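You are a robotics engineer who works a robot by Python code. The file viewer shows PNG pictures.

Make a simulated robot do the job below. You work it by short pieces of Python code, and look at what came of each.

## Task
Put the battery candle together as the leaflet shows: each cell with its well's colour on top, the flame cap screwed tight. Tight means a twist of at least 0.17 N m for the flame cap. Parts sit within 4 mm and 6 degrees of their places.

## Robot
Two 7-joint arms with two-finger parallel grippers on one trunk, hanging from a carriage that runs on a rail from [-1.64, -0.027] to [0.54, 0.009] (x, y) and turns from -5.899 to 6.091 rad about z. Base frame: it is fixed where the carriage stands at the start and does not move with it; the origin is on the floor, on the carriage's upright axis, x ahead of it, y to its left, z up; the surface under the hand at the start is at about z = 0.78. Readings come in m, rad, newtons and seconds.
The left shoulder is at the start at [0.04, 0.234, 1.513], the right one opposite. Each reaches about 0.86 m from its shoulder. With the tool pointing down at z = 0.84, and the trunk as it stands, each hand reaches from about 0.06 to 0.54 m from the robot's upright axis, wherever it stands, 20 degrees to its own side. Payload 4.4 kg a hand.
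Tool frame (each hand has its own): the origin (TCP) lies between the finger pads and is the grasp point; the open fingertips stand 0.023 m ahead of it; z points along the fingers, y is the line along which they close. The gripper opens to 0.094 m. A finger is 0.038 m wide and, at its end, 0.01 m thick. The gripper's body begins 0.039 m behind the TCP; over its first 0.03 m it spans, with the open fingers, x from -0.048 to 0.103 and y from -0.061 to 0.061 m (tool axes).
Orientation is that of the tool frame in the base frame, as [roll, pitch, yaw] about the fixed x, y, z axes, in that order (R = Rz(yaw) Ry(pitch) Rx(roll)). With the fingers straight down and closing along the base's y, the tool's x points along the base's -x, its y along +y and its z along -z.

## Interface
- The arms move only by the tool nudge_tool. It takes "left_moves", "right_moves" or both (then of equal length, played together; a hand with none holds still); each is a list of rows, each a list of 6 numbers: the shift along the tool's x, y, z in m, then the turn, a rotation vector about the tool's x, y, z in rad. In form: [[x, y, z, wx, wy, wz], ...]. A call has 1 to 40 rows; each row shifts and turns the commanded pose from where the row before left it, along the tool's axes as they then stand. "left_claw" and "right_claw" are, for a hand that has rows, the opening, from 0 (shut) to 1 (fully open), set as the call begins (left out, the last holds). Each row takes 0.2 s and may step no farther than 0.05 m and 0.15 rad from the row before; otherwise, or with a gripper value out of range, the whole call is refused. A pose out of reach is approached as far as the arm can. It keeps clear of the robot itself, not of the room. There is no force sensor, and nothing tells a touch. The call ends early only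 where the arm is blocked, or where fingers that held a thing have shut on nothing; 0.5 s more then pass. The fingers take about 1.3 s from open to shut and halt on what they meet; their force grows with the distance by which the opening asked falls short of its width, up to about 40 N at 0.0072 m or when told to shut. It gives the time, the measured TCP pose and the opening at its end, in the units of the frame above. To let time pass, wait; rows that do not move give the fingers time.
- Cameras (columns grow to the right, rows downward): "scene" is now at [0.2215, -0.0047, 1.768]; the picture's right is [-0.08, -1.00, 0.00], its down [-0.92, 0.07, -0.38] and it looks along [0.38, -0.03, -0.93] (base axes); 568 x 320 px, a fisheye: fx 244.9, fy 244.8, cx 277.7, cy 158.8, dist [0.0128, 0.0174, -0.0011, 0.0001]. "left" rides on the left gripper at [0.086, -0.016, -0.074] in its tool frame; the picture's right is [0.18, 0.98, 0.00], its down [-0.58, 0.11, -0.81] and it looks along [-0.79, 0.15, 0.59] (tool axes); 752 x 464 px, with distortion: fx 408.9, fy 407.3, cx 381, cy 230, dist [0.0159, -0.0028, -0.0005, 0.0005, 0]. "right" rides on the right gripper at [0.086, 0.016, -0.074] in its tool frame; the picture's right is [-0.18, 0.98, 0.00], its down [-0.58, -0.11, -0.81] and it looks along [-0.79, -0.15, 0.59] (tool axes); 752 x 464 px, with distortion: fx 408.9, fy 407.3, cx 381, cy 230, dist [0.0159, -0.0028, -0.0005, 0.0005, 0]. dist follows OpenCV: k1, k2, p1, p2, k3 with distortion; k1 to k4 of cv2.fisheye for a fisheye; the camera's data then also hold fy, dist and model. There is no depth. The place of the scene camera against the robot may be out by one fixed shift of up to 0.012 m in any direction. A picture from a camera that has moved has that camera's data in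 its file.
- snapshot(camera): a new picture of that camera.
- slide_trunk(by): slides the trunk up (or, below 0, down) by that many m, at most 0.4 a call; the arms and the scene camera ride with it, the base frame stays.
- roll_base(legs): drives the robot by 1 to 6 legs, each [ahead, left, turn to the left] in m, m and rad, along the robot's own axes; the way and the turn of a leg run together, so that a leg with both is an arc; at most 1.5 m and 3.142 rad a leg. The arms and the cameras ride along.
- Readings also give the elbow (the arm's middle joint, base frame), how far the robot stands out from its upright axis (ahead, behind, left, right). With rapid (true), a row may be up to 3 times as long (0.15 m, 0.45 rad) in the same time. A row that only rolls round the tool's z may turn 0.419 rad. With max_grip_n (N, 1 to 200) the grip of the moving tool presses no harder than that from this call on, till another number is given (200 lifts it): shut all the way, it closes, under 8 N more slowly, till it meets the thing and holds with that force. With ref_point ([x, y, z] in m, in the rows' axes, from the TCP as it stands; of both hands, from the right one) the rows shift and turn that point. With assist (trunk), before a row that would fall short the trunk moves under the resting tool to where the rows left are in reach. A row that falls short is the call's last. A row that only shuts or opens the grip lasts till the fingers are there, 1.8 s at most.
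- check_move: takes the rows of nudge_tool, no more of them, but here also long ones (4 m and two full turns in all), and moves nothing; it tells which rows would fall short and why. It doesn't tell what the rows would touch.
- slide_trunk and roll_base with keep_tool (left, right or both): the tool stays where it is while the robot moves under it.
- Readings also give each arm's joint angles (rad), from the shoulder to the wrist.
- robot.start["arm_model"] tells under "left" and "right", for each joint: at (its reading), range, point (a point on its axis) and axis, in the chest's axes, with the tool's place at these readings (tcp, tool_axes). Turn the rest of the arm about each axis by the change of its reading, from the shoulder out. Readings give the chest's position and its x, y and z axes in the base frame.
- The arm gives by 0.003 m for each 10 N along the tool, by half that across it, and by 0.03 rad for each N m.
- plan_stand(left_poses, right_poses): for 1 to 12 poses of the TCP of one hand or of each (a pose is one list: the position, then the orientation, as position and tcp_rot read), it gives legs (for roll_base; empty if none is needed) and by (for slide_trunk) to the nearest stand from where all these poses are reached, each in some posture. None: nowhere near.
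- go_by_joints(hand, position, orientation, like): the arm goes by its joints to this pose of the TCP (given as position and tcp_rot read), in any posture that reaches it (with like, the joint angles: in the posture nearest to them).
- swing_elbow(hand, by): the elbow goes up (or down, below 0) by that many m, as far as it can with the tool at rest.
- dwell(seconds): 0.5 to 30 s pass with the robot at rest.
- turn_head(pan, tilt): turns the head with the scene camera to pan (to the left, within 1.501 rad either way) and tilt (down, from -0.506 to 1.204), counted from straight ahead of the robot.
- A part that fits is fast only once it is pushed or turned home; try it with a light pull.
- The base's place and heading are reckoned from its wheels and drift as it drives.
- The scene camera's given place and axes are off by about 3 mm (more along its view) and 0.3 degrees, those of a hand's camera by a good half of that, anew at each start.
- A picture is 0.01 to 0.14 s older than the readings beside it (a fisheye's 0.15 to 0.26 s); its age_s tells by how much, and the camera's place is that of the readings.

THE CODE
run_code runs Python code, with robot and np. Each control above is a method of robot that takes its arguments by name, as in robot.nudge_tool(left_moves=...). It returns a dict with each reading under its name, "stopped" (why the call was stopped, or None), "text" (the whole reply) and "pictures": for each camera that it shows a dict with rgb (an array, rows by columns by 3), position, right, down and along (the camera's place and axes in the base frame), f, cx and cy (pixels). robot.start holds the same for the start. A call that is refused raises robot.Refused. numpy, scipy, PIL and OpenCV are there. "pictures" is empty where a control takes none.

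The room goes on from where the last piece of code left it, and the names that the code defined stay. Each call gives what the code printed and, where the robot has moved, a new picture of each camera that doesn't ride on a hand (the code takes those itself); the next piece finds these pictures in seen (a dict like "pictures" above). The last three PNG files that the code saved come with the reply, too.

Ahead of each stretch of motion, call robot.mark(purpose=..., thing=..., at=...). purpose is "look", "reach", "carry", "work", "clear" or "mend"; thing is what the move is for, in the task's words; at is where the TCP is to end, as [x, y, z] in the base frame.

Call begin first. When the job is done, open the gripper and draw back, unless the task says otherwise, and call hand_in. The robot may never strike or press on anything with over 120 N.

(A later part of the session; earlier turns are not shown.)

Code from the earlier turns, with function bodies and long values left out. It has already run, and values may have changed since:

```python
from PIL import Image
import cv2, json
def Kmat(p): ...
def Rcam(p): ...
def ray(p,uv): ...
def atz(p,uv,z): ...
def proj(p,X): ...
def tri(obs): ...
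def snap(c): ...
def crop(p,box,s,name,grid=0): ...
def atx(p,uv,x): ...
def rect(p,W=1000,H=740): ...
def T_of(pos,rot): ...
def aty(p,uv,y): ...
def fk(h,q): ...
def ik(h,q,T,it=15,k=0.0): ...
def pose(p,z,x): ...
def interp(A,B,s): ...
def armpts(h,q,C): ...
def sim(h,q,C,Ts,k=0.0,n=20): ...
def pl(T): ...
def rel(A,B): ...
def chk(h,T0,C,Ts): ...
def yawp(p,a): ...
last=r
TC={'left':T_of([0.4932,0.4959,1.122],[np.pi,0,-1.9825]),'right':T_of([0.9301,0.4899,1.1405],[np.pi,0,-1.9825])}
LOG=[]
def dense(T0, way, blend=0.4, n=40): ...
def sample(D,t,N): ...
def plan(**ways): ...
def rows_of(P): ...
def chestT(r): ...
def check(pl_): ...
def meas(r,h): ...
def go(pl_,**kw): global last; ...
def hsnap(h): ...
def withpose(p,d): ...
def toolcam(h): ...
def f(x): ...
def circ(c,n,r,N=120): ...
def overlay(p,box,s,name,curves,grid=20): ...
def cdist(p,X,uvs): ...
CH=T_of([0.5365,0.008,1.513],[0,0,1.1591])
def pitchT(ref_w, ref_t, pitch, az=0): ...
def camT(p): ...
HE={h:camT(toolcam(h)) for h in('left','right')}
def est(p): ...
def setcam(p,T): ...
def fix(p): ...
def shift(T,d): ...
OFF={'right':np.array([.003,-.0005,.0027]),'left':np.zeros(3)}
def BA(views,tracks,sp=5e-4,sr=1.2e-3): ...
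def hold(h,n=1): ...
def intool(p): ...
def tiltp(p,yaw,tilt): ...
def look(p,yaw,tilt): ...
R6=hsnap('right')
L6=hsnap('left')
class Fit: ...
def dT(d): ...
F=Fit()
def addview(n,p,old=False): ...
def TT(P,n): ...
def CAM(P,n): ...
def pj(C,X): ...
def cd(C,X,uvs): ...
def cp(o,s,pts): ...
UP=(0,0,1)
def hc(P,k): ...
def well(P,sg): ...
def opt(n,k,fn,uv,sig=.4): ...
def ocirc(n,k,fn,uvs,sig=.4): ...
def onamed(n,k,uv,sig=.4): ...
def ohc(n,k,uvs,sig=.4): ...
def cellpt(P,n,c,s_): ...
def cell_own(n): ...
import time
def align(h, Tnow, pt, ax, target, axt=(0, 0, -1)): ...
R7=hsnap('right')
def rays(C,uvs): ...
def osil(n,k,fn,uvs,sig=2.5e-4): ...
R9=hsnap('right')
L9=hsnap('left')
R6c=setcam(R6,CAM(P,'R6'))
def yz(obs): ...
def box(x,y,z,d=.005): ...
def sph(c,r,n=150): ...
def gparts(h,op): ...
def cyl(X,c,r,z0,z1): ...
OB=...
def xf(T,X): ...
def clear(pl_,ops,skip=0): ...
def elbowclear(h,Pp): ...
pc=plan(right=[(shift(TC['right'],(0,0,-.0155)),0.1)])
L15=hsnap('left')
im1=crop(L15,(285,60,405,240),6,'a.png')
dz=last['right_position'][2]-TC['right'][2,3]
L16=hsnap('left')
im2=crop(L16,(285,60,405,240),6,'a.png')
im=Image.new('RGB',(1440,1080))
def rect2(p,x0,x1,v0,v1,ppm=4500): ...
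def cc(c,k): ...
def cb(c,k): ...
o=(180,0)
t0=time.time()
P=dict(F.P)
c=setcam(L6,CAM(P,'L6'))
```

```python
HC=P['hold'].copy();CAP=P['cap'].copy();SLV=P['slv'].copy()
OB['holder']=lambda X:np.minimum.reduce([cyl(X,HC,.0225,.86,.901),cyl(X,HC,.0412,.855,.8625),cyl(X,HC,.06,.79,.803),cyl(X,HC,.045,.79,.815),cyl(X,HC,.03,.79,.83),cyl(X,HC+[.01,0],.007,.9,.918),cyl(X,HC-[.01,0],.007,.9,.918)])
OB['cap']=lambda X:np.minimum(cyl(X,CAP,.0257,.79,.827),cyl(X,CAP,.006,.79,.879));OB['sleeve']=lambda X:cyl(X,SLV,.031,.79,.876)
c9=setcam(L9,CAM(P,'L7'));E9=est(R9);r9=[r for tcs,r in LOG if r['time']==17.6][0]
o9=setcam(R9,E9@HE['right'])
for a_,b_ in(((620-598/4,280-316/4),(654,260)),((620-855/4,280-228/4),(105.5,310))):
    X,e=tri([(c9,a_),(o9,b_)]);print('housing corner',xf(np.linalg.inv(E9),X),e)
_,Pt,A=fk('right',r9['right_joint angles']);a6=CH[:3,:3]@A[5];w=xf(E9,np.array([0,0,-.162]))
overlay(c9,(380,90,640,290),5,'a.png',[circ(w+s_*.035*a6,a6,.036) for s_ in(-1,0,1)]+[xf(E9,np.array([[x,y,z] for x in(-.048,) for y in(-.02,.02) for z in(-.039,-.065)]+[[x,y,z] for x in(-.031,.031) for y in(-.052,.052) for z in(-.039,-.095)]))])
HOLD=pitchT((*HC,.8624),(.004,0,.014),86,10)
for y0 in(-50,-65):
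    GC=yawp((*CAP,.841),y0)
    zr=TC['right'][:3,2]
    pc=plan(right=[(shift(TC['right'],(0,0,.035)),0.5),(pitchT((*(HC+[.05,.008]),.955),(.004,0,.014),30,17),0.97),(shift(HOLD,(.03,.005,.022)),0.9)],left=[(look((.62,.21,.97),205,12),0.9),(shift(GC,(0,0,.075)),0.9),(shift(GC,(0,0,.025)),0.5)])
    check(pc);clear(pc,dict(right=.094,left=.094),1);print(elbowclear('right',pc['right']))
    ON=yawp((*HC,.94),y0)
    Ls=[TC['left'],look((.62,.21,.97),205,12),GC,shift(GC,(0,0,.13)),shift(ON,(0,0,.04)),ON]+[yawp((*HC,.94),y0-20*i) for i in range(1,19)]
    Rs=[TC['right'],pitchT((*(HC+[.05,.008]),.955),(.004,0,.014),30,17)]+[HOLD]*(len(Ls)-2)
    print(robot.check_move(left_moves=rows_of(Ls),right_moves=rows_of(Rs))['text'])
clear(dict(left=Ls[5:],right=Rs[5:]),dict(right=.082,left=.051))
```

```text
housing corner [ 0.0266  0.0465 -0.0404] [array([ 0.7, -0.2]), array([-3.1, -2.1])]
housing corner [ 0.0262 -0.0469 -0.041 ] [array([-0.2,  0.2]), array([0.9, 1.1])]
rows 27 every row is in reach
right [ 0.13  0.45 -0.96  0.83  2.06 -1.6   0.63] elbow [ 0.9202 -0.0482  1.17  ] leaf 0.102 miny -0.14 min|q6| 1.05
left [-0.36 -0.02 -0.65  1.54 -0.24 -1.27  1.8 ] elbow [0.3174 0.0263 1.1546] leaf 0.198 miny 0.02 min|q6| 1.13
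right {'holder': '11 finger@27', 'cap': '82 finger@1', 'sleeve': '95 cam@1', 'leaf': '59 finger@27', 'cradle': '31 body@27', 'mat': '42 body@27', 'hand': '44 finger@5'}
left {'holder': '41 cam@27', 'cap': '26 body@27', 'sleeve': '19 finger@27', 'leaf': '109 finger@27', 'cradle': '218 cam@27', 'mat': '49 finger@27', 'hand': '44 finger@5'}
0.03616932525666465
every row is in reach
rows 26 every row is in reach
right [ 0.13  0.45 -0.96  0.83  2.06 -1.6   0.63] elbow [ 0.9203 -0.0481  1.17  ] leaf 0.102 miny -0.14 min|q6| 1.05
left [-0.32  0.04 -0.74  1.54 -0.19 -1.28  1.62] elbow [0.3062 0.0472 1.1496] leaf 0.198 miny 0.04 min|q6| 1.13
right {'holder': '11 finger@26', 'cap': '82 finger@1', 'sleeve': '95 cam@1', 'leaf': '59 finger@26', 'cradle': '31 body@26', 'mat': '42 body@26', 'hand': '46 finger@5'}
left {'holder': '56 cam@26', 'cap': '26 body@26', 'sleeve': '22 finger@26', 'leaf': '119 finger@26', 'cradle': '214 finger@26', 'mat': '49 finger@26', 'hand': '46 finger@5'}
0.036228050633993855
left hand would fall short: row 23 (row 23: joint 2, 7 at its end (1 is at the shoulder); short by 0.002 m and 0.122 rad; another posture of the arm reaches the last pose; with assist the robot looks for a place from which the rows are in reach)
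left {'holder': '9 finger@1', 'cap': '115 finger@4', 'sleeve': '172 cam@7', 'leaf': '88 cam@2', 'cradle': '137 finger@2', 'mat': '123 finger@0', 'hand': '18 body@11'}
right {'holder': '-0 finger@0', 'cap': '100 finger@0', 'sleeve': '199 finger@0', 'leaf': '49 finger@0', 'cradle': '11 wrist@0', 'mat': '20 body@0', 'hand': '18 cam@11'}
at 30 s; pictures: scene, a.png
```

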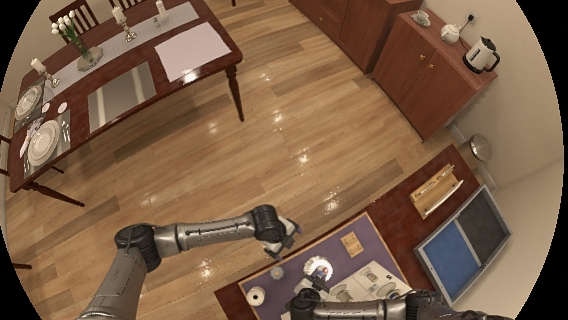

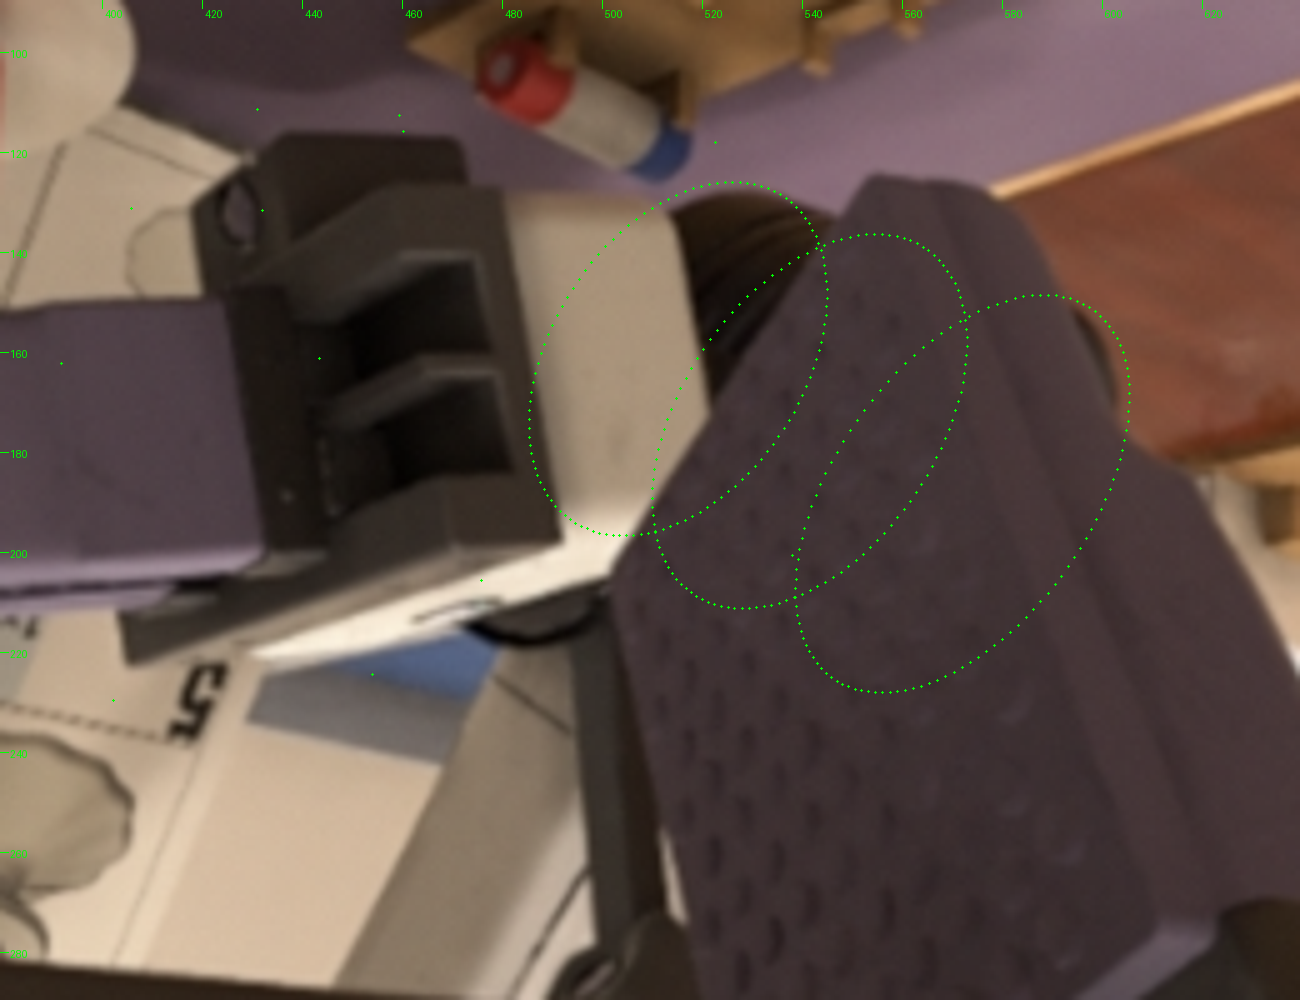

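```python
y0=-52;GC=yawp((*CAP,.841),y0);OFF['right']=np.array([.0007,-.0015,.001])
pc=plan(right=[(shift(TC['right'],(0,0,.035)),0.6),(pitchT((*(HC+[.05,.008]),.955),(.004,0,.014),30,17),0.97),(shift(HOLD,np.array([.03,.005,.018])-OFF['right']),0.9)],left=[(look((.62,.21,.97),205,12),0.97),(shift(GC,(0,0,.075)),0.97),(shift(GC,(0,0,.02)),0.5)])
clear(pc,dict(right=.094,left=.068),1)
robot.mark(purpose='reach',thing='flame cap (left hand); holder dish (right hand)',at=[float(v) for v in GC[:3,3]])
go(pc,right_claw=1.0,left_claw=0.72)
R17=hsnap('right');L17=hsnap('left')
crop(R17,(150,0,650,300),3,'a.png',20);crop(L17,(200,0,600,290),4,'b.png',20)
```

```text
right {'holder': '10 finger@26', 'cap': '84 finger@1', 'sleeve': '97 cam@1', 'leaf': '58 finger@26', 'cradle': '26 body@26', 'mat': '37 body@26', 'hand': '50 finger@5'}
left {'holder': '40 cam@26', 'cap': '14 finger@26', 'sleeve': '32 finger@26', 'leaf': '116 finger@26', 'cradle': '217 cam@26', 'mat': '44 finger@26', 'hand': '50 finger@5'}
t 35.7 stopped None chest z 1.5131 [("left joints allow a turn about the tool's z of", [6.283, -0.524]), ("right joints allow a turn about the tool's z of", [2.443, -3.665])]
right [0.7741 0.0981 0.8764] dpos mm [0.9 0.1 0. ] drot mrad [-4.9 -3.7 -0.5] open 0.094 q [0.131, 0.431, -0.941, 0.798, 2.037, -1.611, 0.616] elbow [0.9153, -0.0444, 1.1676]
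left [0.5916 0.1569 0.8635] dpos mm [1.9 0.9 2.5] drot mrad [ 2.6 -0.   2.6] open 0.068 q [-0.354, -0.016, -0.667, 1.525, -0.243, -1.26, 1.784] elbow [0.3216, 0.0336, 1.1533]
at 36 s; pictures: scene, a.png, b.png
```

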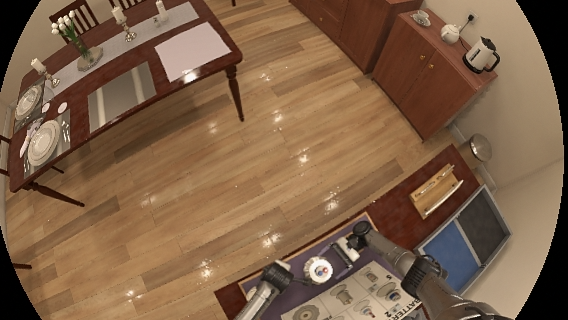

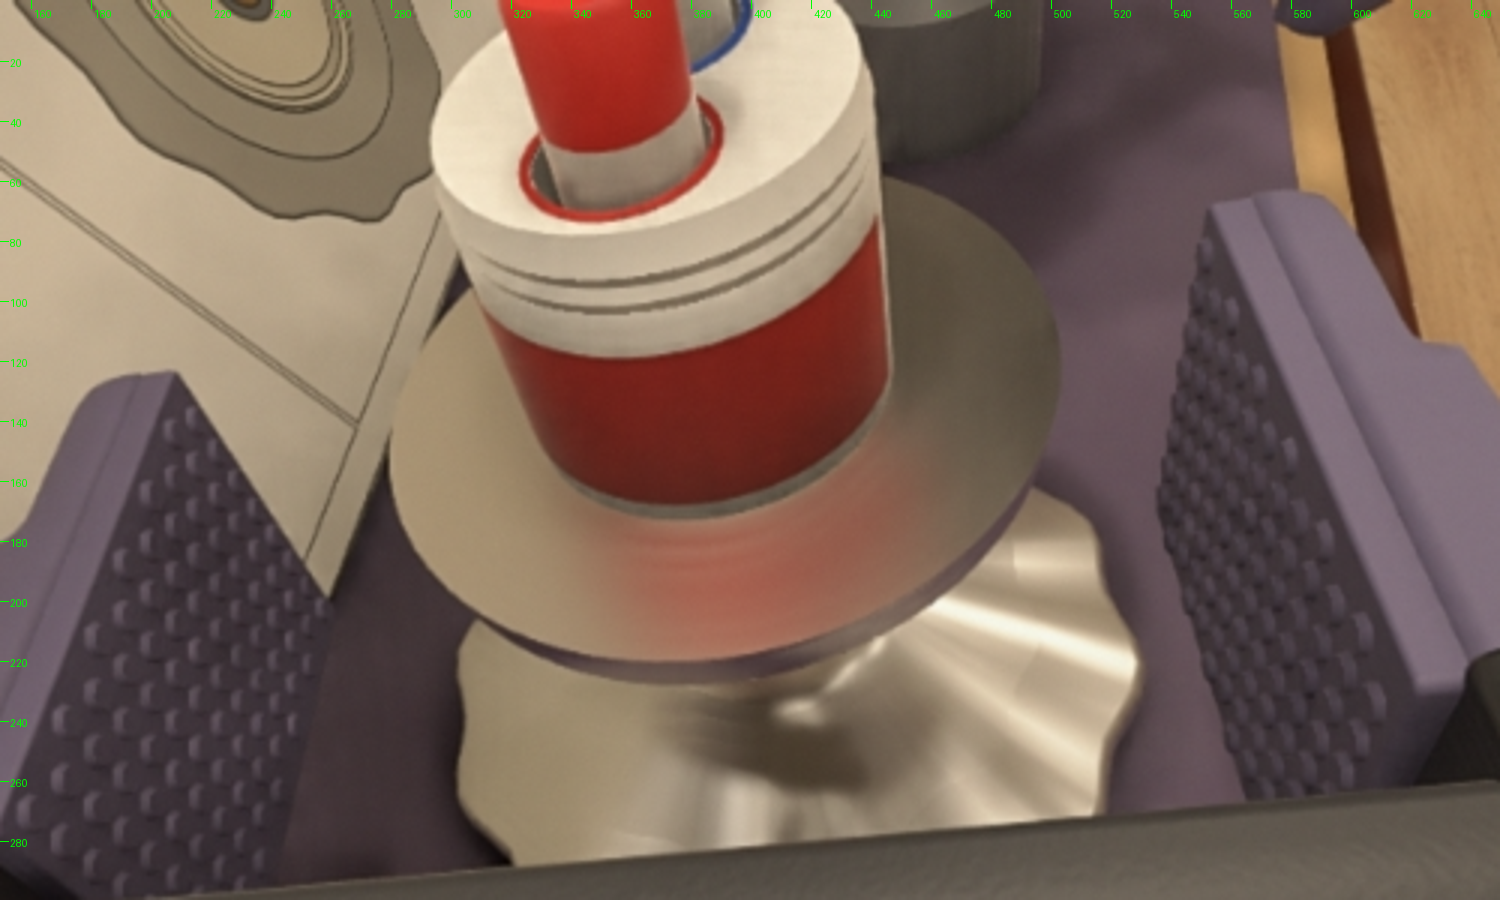

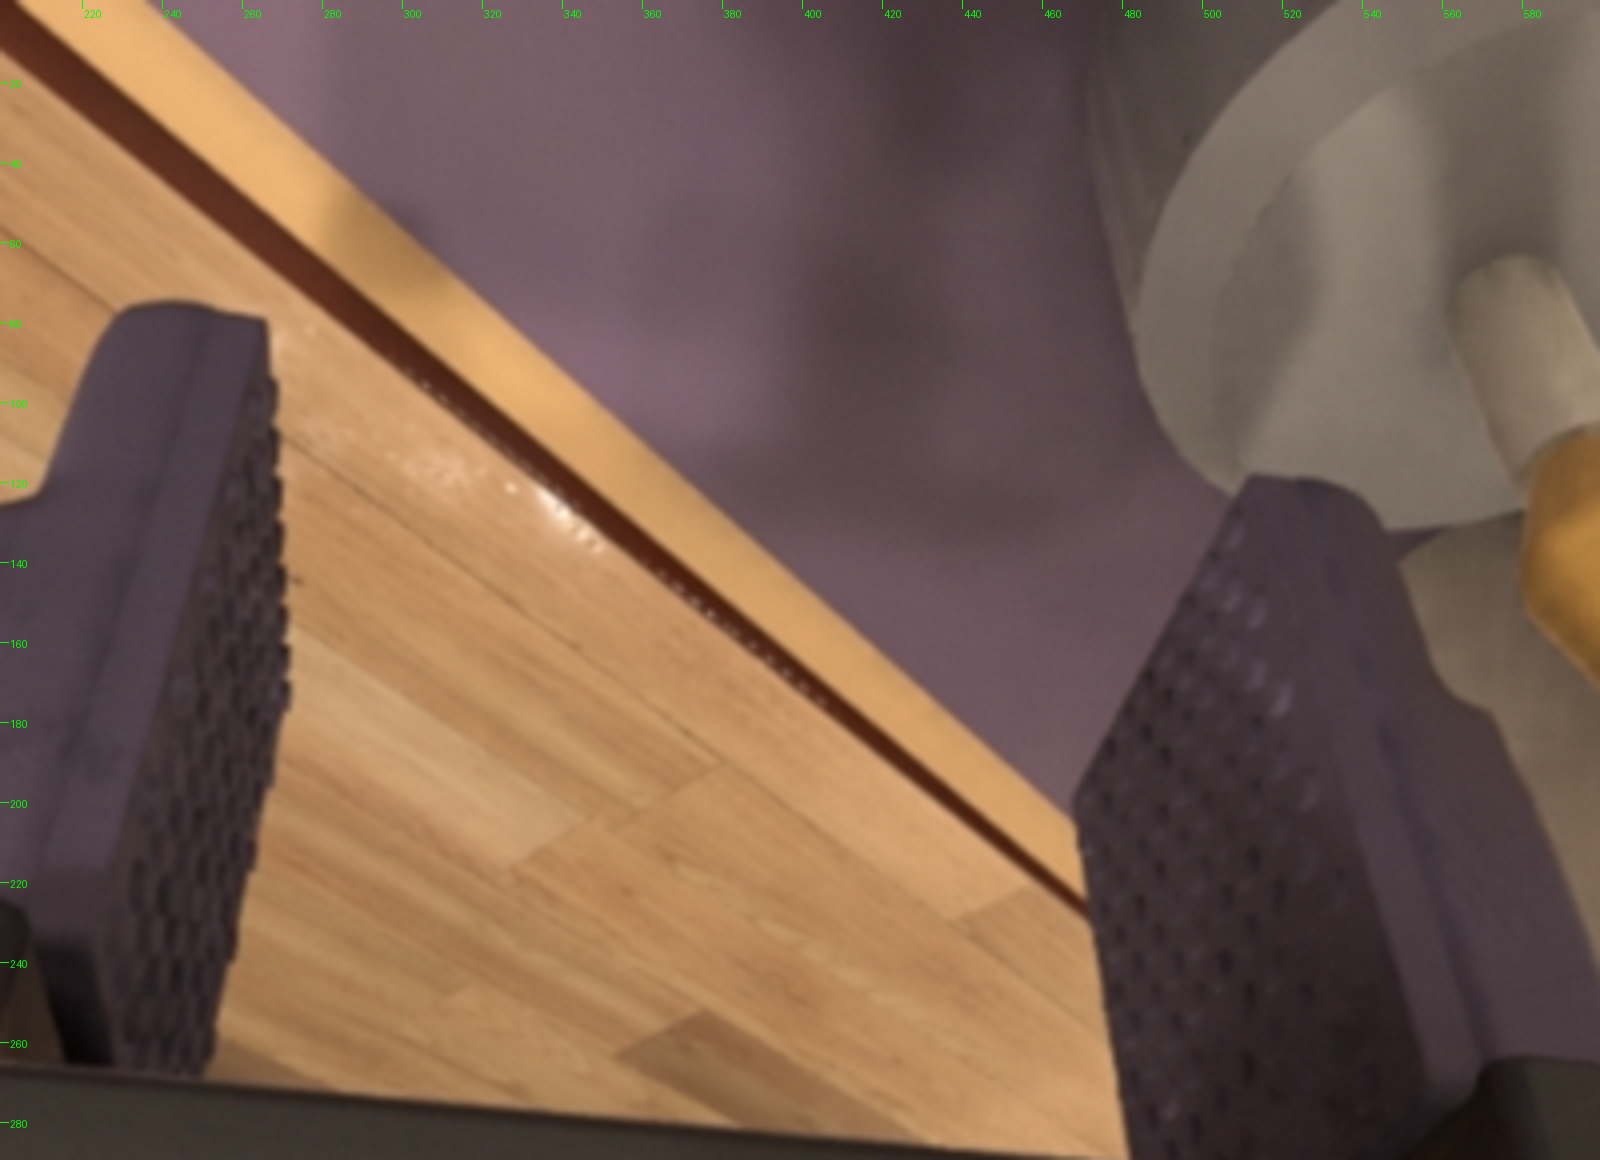

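```python
PC17=pc
overlay(fix(L17),(0,0,752,464),2,'a.png',[circ((*CAP,.8233),UP,.0257),circ((*SLV,.7927),UP,.0307),circ((*SLV,.8756),UP,.0307)])
overlay(fix(R17),(380,0,752,150),4,'b.png',[circ((*CAP,.8233),UP,.0257),circ((*CAP,.7927),UP,.0257)])
S17=snap('scene');crop(S17,(225,220,375,320),9,'c.png',10)
print(np.array([np.r_[T[:3,3],np.degrees(np.arctan2(T[1,0],T[0,0]))] for T in pc['left']]))
print(atz(fix(L17),(577,78),.8287),L17['position'],L17['age_s'])
print(last['text'])
```

```text
[[   0.665     0.24      0.985   115.    ]
 [   0.661     0.2373    0.9837  123.3243]
 [   0.657     0.2347    0.9823  131.5664]
 [   0.653     0.232     0.981   139.7263]
 [   0.649     0.2294    0.9797  147.8077]
 [   0.6451    0.2267    0.9784  155.8167]
 [   0.6411    0.224     0.977   163.7612]
 [   0.6371    0.2214    0.9757  171.6524]
 [   0.6332    0.2186    0.9741  179.5473]
 [   0.6295    0.2156    0.9722 -172.5317]
 [   0.626     0.2125    0.97   -164.5851]
 [   0.6227    0.2092    0.9675 -156.6142]
 [   0.6195    0.2057    0.9646 -148.6236]
 [   0.6166    0.202     0.9614 -140.6178]
 [   0.6138    0.1982    0.9579 -132.6022]
 [   0.6112    0.1942    0.9541 -124.5838]
 [   0.6088    0.19      0.95   -116.5698]
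 [   0.6064    0.1858    0.9458 -108.5747]
 [   0.6041    0.1816    0.9416 -100.5988]
 [   0.6017    0.1774    0.9374  -92.6366]
 [   0.5994    0.1732    0.9332  -84.6824]
 [   0.597     0.169     0.929   -76.7308]
 [   0.5947    0.1648    0.9248  -68.7772]
 [   0.5923    0.1606    0.9206  -60.8178]
 [   0.5901    0.1566    0.9123  -53.1621]
 [   0.5897    0.156     0.8851  -52.    ]
 [   0.5897    0.156     0.861   -52.    ]]
[0.5645 0.1023 0.8287] [0.6563 0.0978 0.9379] 0.105
time: 35.7
left_position: [0.5916, 0.1569, 0.8635]
left_tcp_rot: [-3.14, 0.002, -0.905]
left_opening: 0.068
left_joint angles: [-0.354, -0.016, -0.667, 1.525, -0.243, -1.26, 1.784]
left_elbow: [0.3216, 0.0336, 1.1533]
right_position: [0.7741, 0.0981, 0.8764]
right_tcp_rot: [-3.066, -1.498, -3.043]
right_opening: 0.094
right_joint angles: [0.131, 0.431, -0.941, 0.798, 2.037, -1.611, 0.616]
right_elbow: [0.9153, -0.0444, 1.1676]
left joints allow a turn about the tool's z of: [6.283, -0.524]
right joints allow a turn about the tool's z of: [2.443, -3.665]
trunk travel left (down, up): [-0.73, 0.04]
robot x, y, heading: [0.5378, 0.0068, 1.156]
stands out: [0.333, 0.149, 0.302, 0.445]
chest position: [0.5363, 0.0069, 1.5131]
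chest axes: [[0.3995, 0.9167, 0.0001], [-0.9167, 0.3995, 0.0], [0.0, -0.0001, 1.0]]
head pan, tilt: [-0.077, 1.183]
at 36 s; pictures: a.png, b.png, c.png
```

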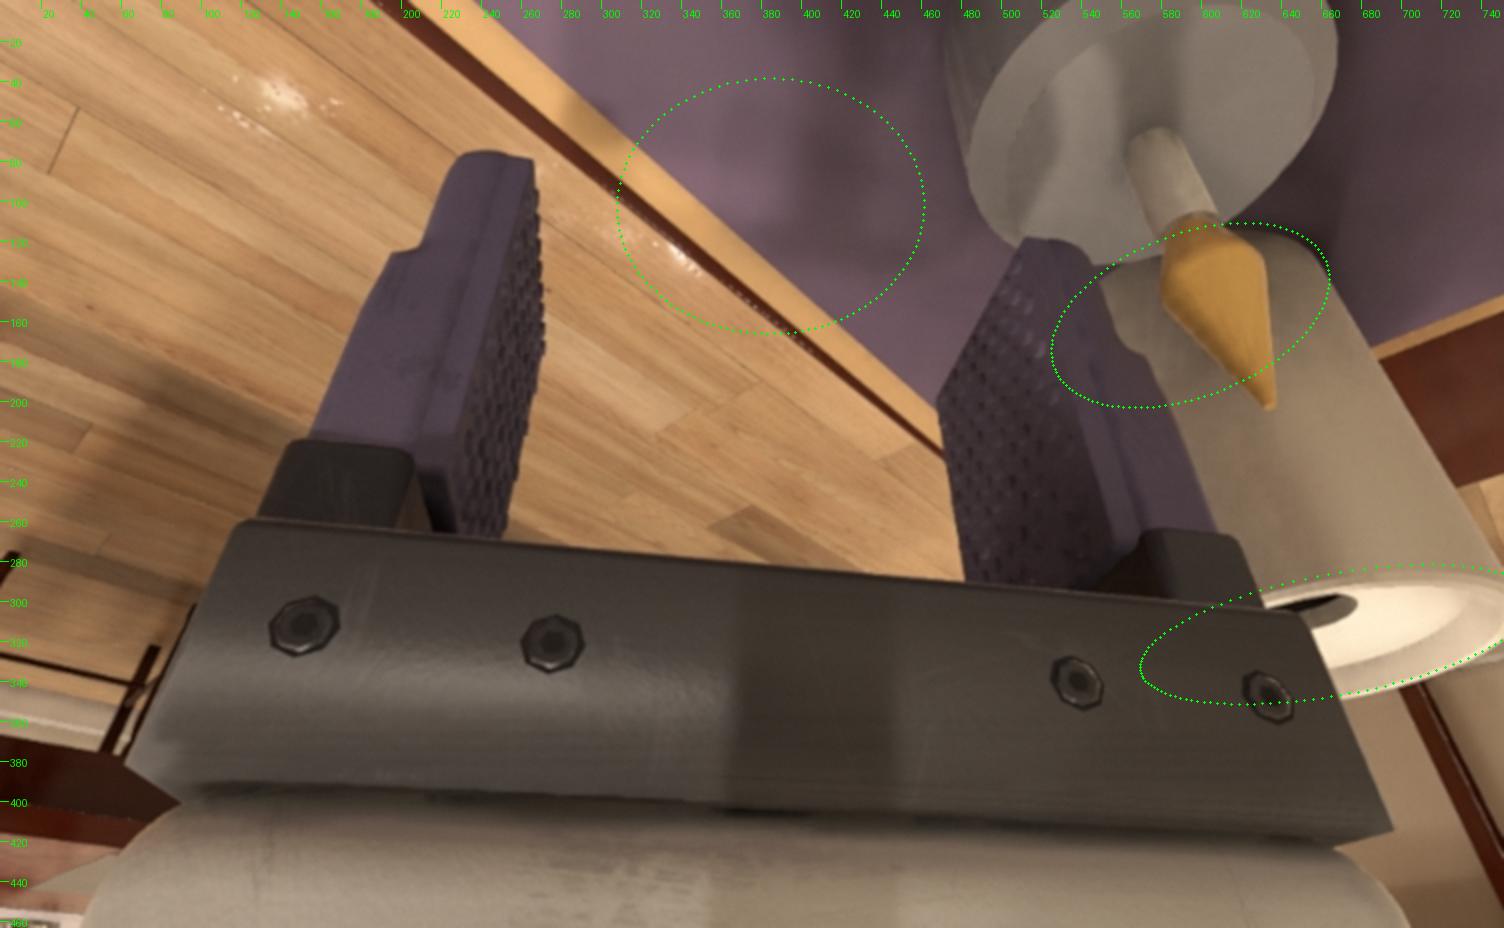

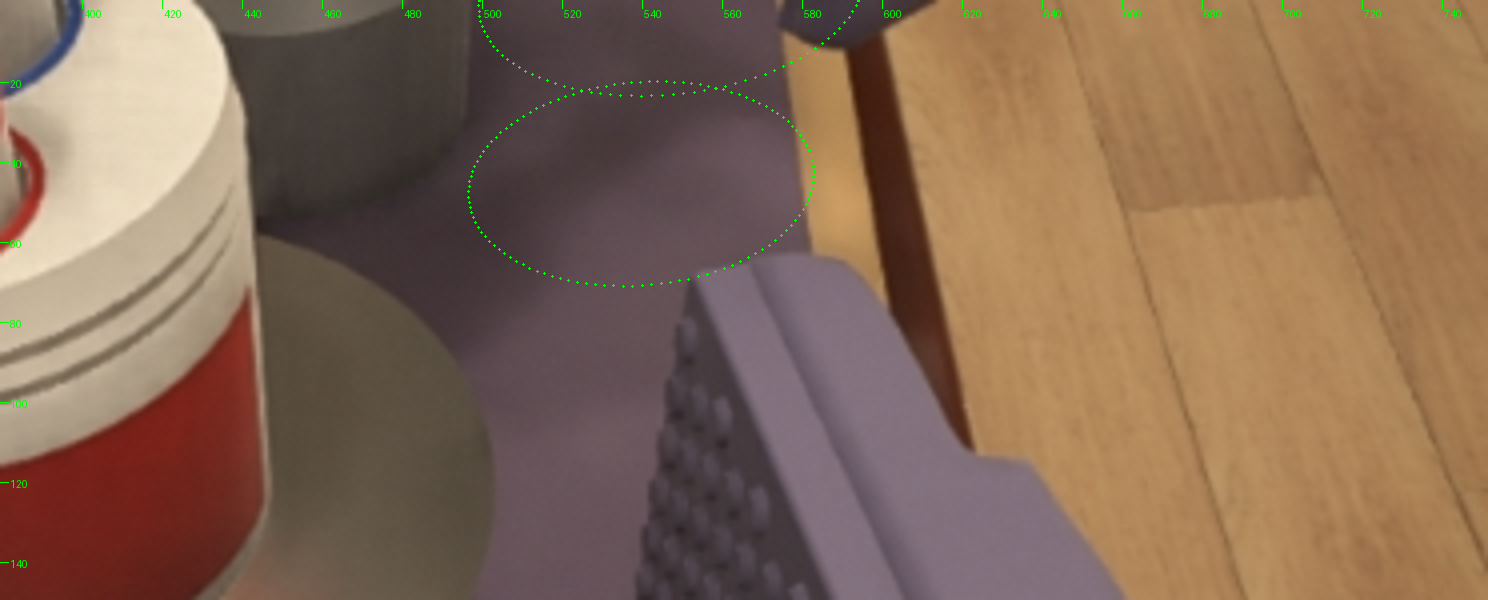

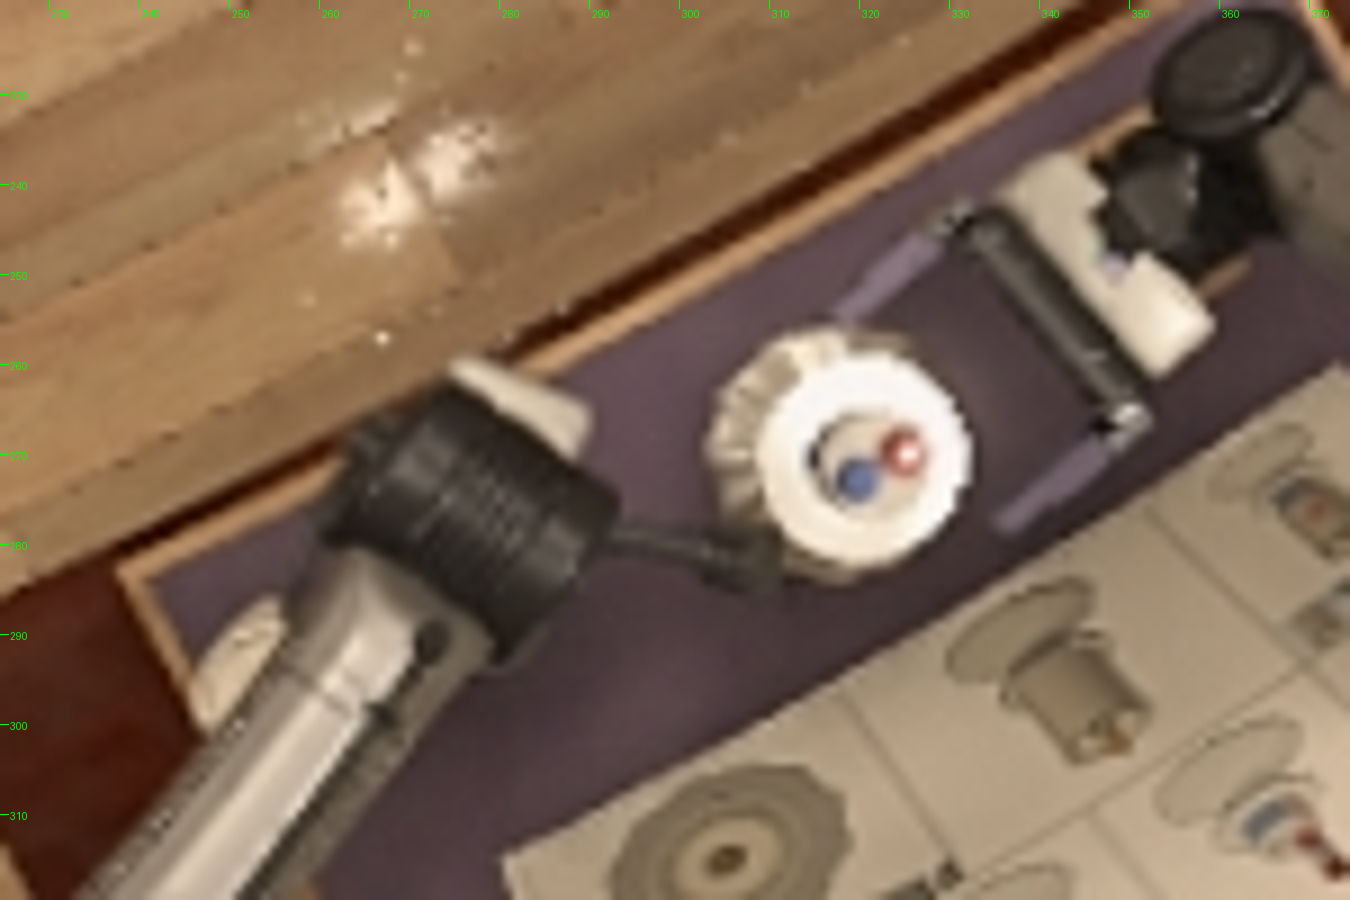

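```python
def solve_only(free,prefixes,show=True):
    keep=F.res;F.res={k:v for k,v in keep.items() if k.split(':')[0] in prefixes}
    try: F.solve(free=free,show=show)
    finally: F.res=keep
    return dict(F.P)
addview('L17',L17);addview('R17',R17);F.par('cap2',(.5645,.102))
ocirc('L17','capsh',cc('cap2','capsh'),np.r_[cp((200,0),4,[(1335,3),(1260,65),(1190,155),(1150,240),(1135,320),(1150,405),(1200,472)]),cp((0,0),2,[(1329,4),(1338,50),(1320,115),(1280,170)])],.5)
opt('L17','flame',lambda P:np.r_[P['cap2'],P['flame'][2]],cp((0,0),2,(1272,409)),1.5)
osil('L17','slv',lambda P:(np.r_[P['slv'],.8],np.array(UP),P['slvtop'][1]),cp((0,0),2,[(1330,275),(1420,425),(1495,552)]),5e-4)
ocirc('R17','capsh',cc('cap2','capsh'),cp((380,0),4,[(225,31),(290,35),(360,25),(415,5)]),.5)
osil('R17','capsil',lambda P:(np.r_[P['cap2'],.8],np.array(UP),P['capsh'][1]),cp((380,0),4,[(470,10),(467,100)]),4e-4)
o=(150,0)
ohc('R17','top',cp(o,3,[(500,33),(450,88),(430,140),(460,200),(530,230),(620,233),(730,200),(820,135),(862,55),(840,5)]),.6)
ohc('R17','bt',cp(o,3,[(500,325),(560,353),(640,358),(740,335),(820,288),(872,228)]),.5)
ohc('R17','dish',cp(o,3,[(460,295),(410,370),(390,470),(430,575),(540,640),(680,661),(840,630),(970,550),(1050,430),(1055,310),(990,220),(895,177)]),.5)
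P=solve_only(['cap2','v_L17','v_R17'],['L17','R17'])
CAP=P['cap2'].copy();EL=TT(P,'L17');ER=TT(P,'R17');print(xf(np.linalg.inv(EL),np.r_[CAP,.879]),1e3*(EL[:3,3]-TC['left'][:3,3]),1e3*(ER[:3,3]-TC['right'][:3,3]))
def fine(pl_,k=5): return {h:[interp(Pp[i],Pp[i+1],s) for i in range(len(Pp)-1) for s in np.arange(1,k+1)/k] for h,Pp in pl_.items()}
for y0 in(-52,-45):
    GC=yawp((*CAP,.841),y0)
    pc=plan(left=[(shift(TC['left'],(0,0.002,.06)),0.5,.2),(shift(GC,(0,0,.08)),0.5,.2),(GC,0.4)])
    clear(fine(pc),dict(right=.094,left=.068))
    ON=yawp((*HC,.94),y0)
    Ls=[TC['left'],GC,shift(GC,(0,0,.13)),shift(ON,(0,0,.04)),ON]+[yawp((*HC,.94),y0-20*i) for i in range(1,19)]
    print(robot.check_move(left_moves=rows_of(Ls),right_moves=rows_of([TC['right']]+[HOLD]*(len(Ls)-1)))['text'])
```

```text
cost 64.55725747940524 177 {'L17:capsh': 0.8, 'L17:flame': 0.2, 'L17:slv': 0.7, 'R17:capsh': 1.7, 'R17:capsil': 0.5, 'R17:top': 1.3, 'R17:bt': 1.0, 'R17:dish': 1.4}
cap2 [567.1 101.9] +- [0.4 0.2]
v_L17 [ 0.6 -0.3  0.1 -0.3 -0.1 -0.6] +- [0.3 0.3 0.2 1.2 1.2 1.2]
v_R17 [-0.2 -1.5 -0.   0.8  0.5  0.1] +- [0.1 0.1 0.2 1.2 1.  1. ]
[ 0.0274  0.0528 -0.0154] [1.9188 0.1612 2.7846] [ 0.9396 -0.9361 -0.0461]
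left {'holder': '42 cam@0', 'cap': '1 body@44', 'sleeve': '4 body@44', 'leaf': '58 finger@44', 'cradle': '219 cam@0', 'mat': '24 finger@44', 'hand': '87 cam@0'}
every row is in reach
left {'holder': '42 cam@0', 'cap': '1 body@44', 'sleeve': '7 body@44', 'leaf': '56 finger@44', 'cradle': '219 cam@0', 'mat': '24 finger@44', 'hand': '87 cam@0'}
every row is in reach
at 36 s; pictures: scene
```

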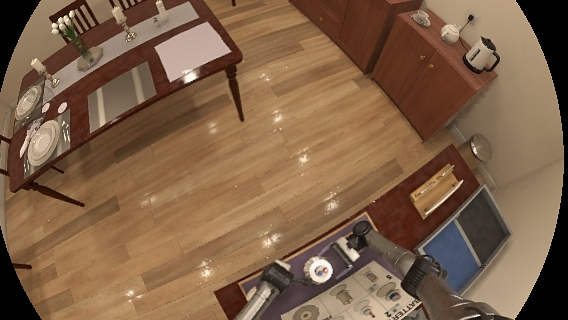

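```python
y0=-45;GC=yawp((*CAP,.841),y0);OFF['left']=np.array([.0018,.0002,.0025]);OFF['right']=np.array([.0009,-.001,.0005])
pc=plan(left=[(shift(TC['left'],(0,0.003,.058)),0.55,.25),(shift(GC,np.array([0,0,.08])-OFF['left']),0.55,.25),(shift(GC,np.array([0,0,.011])-OFF['left']),0.45)],right=[(shift(HOLD,-OFF['right']),0.2)])
clear(fine(pc),dict(right=.094,left=.068))
robot.mark(purpose='mend',thing='flame cap, found shifted: reach to its new place',at=[float(v) for v in GC[:3,3]])
go(pc)
R18=hsnap('right');L18=hsnap('left')
crop(R18,(150,0,650,300),3,'a.png',20);crop(L18,(200,0,600,290),4,'b.png',20)
```

```text
left {'holder': '42 cam@0', 'cap': '4 finger@0', 'sleeve': '13 body@34', 'leaf': '59 finger@34', 'cradle': '220 cam@0', 'mat': '32 finger@34', 'hand': '82 cam@34'}
right {'holder': '5 finger@23', 'cap': '125 finger@34', 'sleeve': '197 finger@34', 'leaf': '44 finger@34', 'cradle': '10 wrist@34', 'mat': '20 body@34', 'hand': '82 finger@34'}
t 37.7 stopped None chest z 1.5131 [("left joints allow a turn about the tool's z of", [6.283, -0.524]), ("right joints allow a turn about the tool's z of", [2.443, -3.491])]
left [0.5665 0.0984 0.8482] dpos mm [ 1.2 -3.3 -1.3] drot mrad [ 0.3  1.1 -0.6] open 0.068 q [-0.475, -0.012, -0.668, 1.515, -0.325, -1.157, 1.936] elbow [0.3019, -0.0089, 1.168]
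right [0.7437 0.0913 0.8586] dpos mm [ 0.7 -1.2 -0.3] drot mrad [-5.5 -2.7 -0.6] open 0.094 q [0.12, 0.361, -0.951, 0.719, 2.011, -1.583, 0.571] elbow [0.8875, -0.0359, 1.1587]
at 38 s; pictures: scene, a.png, b.png
```

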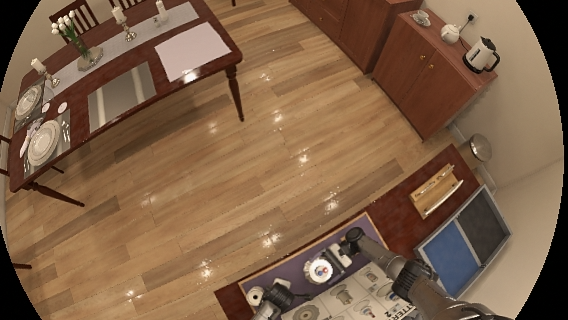

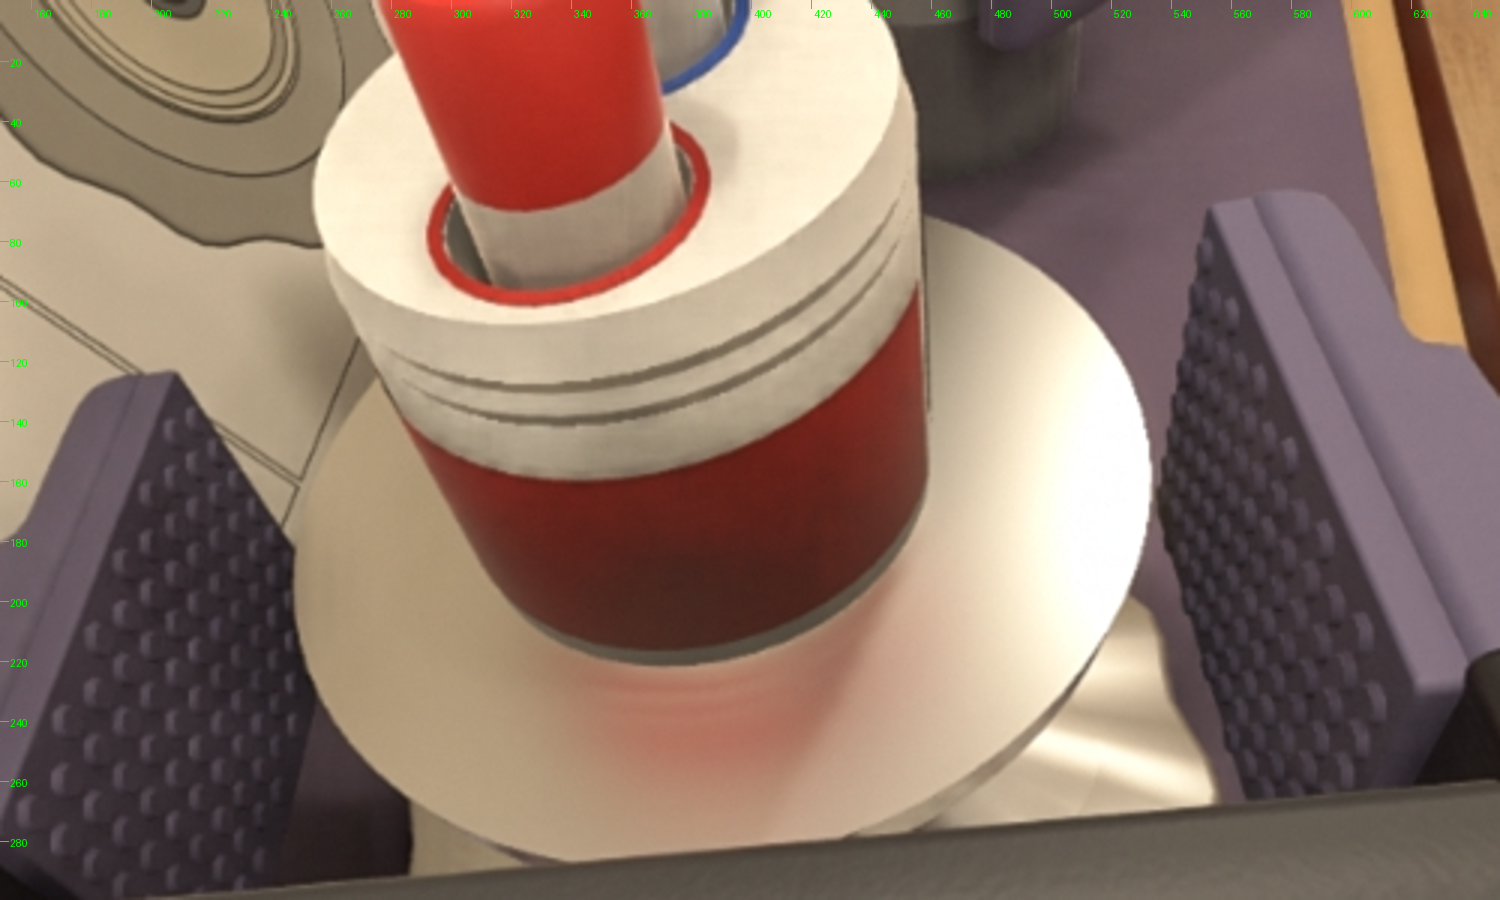

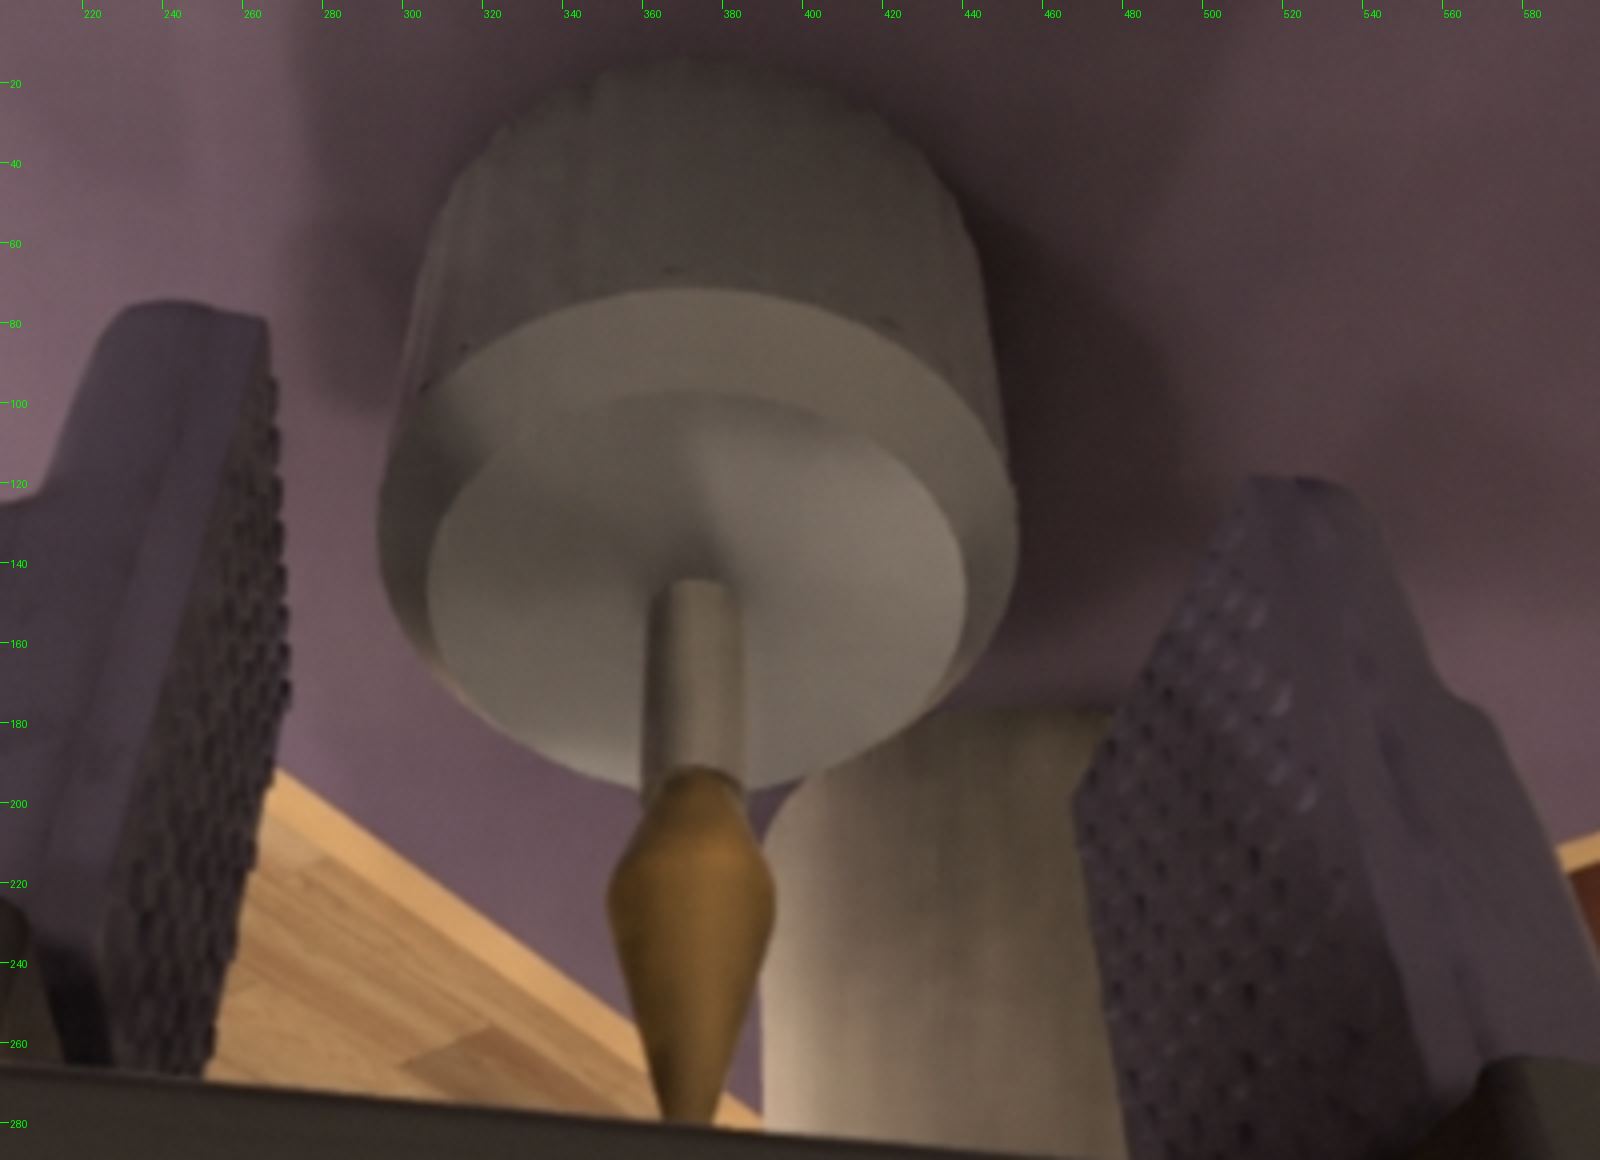

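```python
addview('L18',L18);addview('R18',R18);o=(200,0)
ocirc('L18','capsh',cc('cap2','capsh'),cp(o,4,[(377,535),(400,430),(480,345),(580,300),(690,287),(800,303),(900,350),(985,440),(1018,540),(985,650),(405,635)]),.5)
ocirc('L18','captop',cc('cap2','captop'),cp(o,4,[(427,595),(470,485),(700,392),(900,465),(966,600),(920,718),(800,780),(600,783),(500,740)]),.6)
ocirc('L18','capbot',cb('cap2','capsh'),cp(o,4,[(450,195),(520,110),(690,57),(860,110),(955,205)]),1.2)
o=(150,0)
ohc('R18','top',cp(o,3,[(395,55),(340,120),(313,195),(345,272),(430,315),(520,325),(640,303),(770,240),(870,150),(899,70),(875,5)]),.7)
ohc('R18','bt',cp(o,3,[(420,432),(500,471),(590,481),(700,461),(810,410),(890,335)]),.6)
ohc('R18','dish',cp(o,3,[(370,385),(310,490),(295,600),(340,720),(440,815),(900,810),(1040,715),(1130,580),(1151,470),(1110,340),(1020,255),(935,217)]),.6)
F.res['padL2:']=lambda P:np.concatenate([pj(HE['left']@dT(P['he_left']),[P['pad'][0]*(1-2*k),s*(o_/2+P['pad'][2]),P['pad'][1]])[0]-cp((200,0),4,uv) for k,s,o_,uv in [(0,1,.068,(1250,475)),(1,1,.068,(1071,800)),(0,-1,.068,(267,317))]])/.8
F.solve(show=False);P=dict(F.P)
for k in('cap2','capsh','captop','flame','matz','hold','top','bt','dish','he_left','pad'): print(k,P[k]*1e3)
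EL=TT(P,'L18');ER=TT(P,'R18');CAP=P['cap2'].copy();HC=P['hold'].copy()
print('shoulder in tool',1e3*xf(np.linalg.inv(EL),np.r_[CAP,P['capsh'][0]]),'tip',1e3*xf(np.linalg.inv(EL),np.r_[CAP,P['flame'][2]]),EL[:3,3],EL[:3,2])
print('dish in tool',1e3*xf(np.linalg.inv(ER),np.r_[HC,P['dish'][0]]))
```

```text
cap2 [566.8203 102.0224]
capsh [823.1964  25.639 ]
captop [828.794   21.1414]
flame [589.4068 156.4132 878.1556]
matz [792.4697]
hold [729.6028  89.3457]
top [900.486  21.072]
bt [887.3501  22.4182]
dish [862.5784  41.1497]
he_left [-0.2951 -0.7473 -1.1426 -1.6208 -1.4852  0.3163]
pad [18.4704 23.094   1.0452]
shoulder in tool [-1.5936 -2.5851 26.8495] tip [ -1.647   -2.5539 -28.1095] [0.5661 0.0991 0.85  ] [-0.0011  0.0003 -1.    ]
dish in tool [ 4.4834  1.0232 13.8055]
at 38 s; pictures: none, as the robot has not moved
```

```python
def tshift(T,d): return shift(T,T[:3,:3]@np.array(d))
robot.mark(purpose='reach',thing='flame cap',at=[float(CAP[0]),float(CAP[1]),0.8402])
go(plan(left=[(tshift(TC['left'],(-.0016,-.0026,.0098)),0.1)],right=[(tshift(TC['right'],(0,.001,0)),0.1)]))
go(hold('left'),left_claw=0.0,max_grip_n=15)
L19=hsnap('left');crop(L19,(200,0,600,290),4,'b.png',20)
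```

```text
t 38.7 stopped None chest z 1.5131 [("left joints allow a turn about the tool's z of", [6.283, -0.524]), ("right joints allow a turn about the tool's z of", [2.443, -3.491])]
left [0.5676 0.1024 0.8385] dpos mm [ 1.6 -2.3 -1.2] drot mrad [ 0.3  1.1 -0.6] open 0.068 q [-0.454, -0.021, -0.66, 1.466, -0.319, -1.129, 1.937] elbow [0.3039, -0.0018, 1.1642]
right [0.7433 0.0921 0.8603] dpos mm [ 0.5 -1.4  1.4] drot mrad [-5.1 -3.7 -0.5] open 0.094 q [0.122, 0.36, -0.951, 0.716, 2.011, -1.583, 0.571] elbow [0.8912, -0.0353, 1.1565]
t 40.8 stopped None chest z 1.5131 [("left joints allow a turn about the tool's z of", [6.283, -0.524])]
left [0.5676 0.1022 0.8385] dpos mm [ 1.6 -2.5 -1.2] drot mrad [ 1.1  0.3 -0.6] open 0.0505 q [-0.454, -0.021, -0.66, 1.466, -0.319, -1.129, 1.937] elbow [0.3039, -0.0018, 1.1642]
at 41 s; pictures: scene, b.png
```

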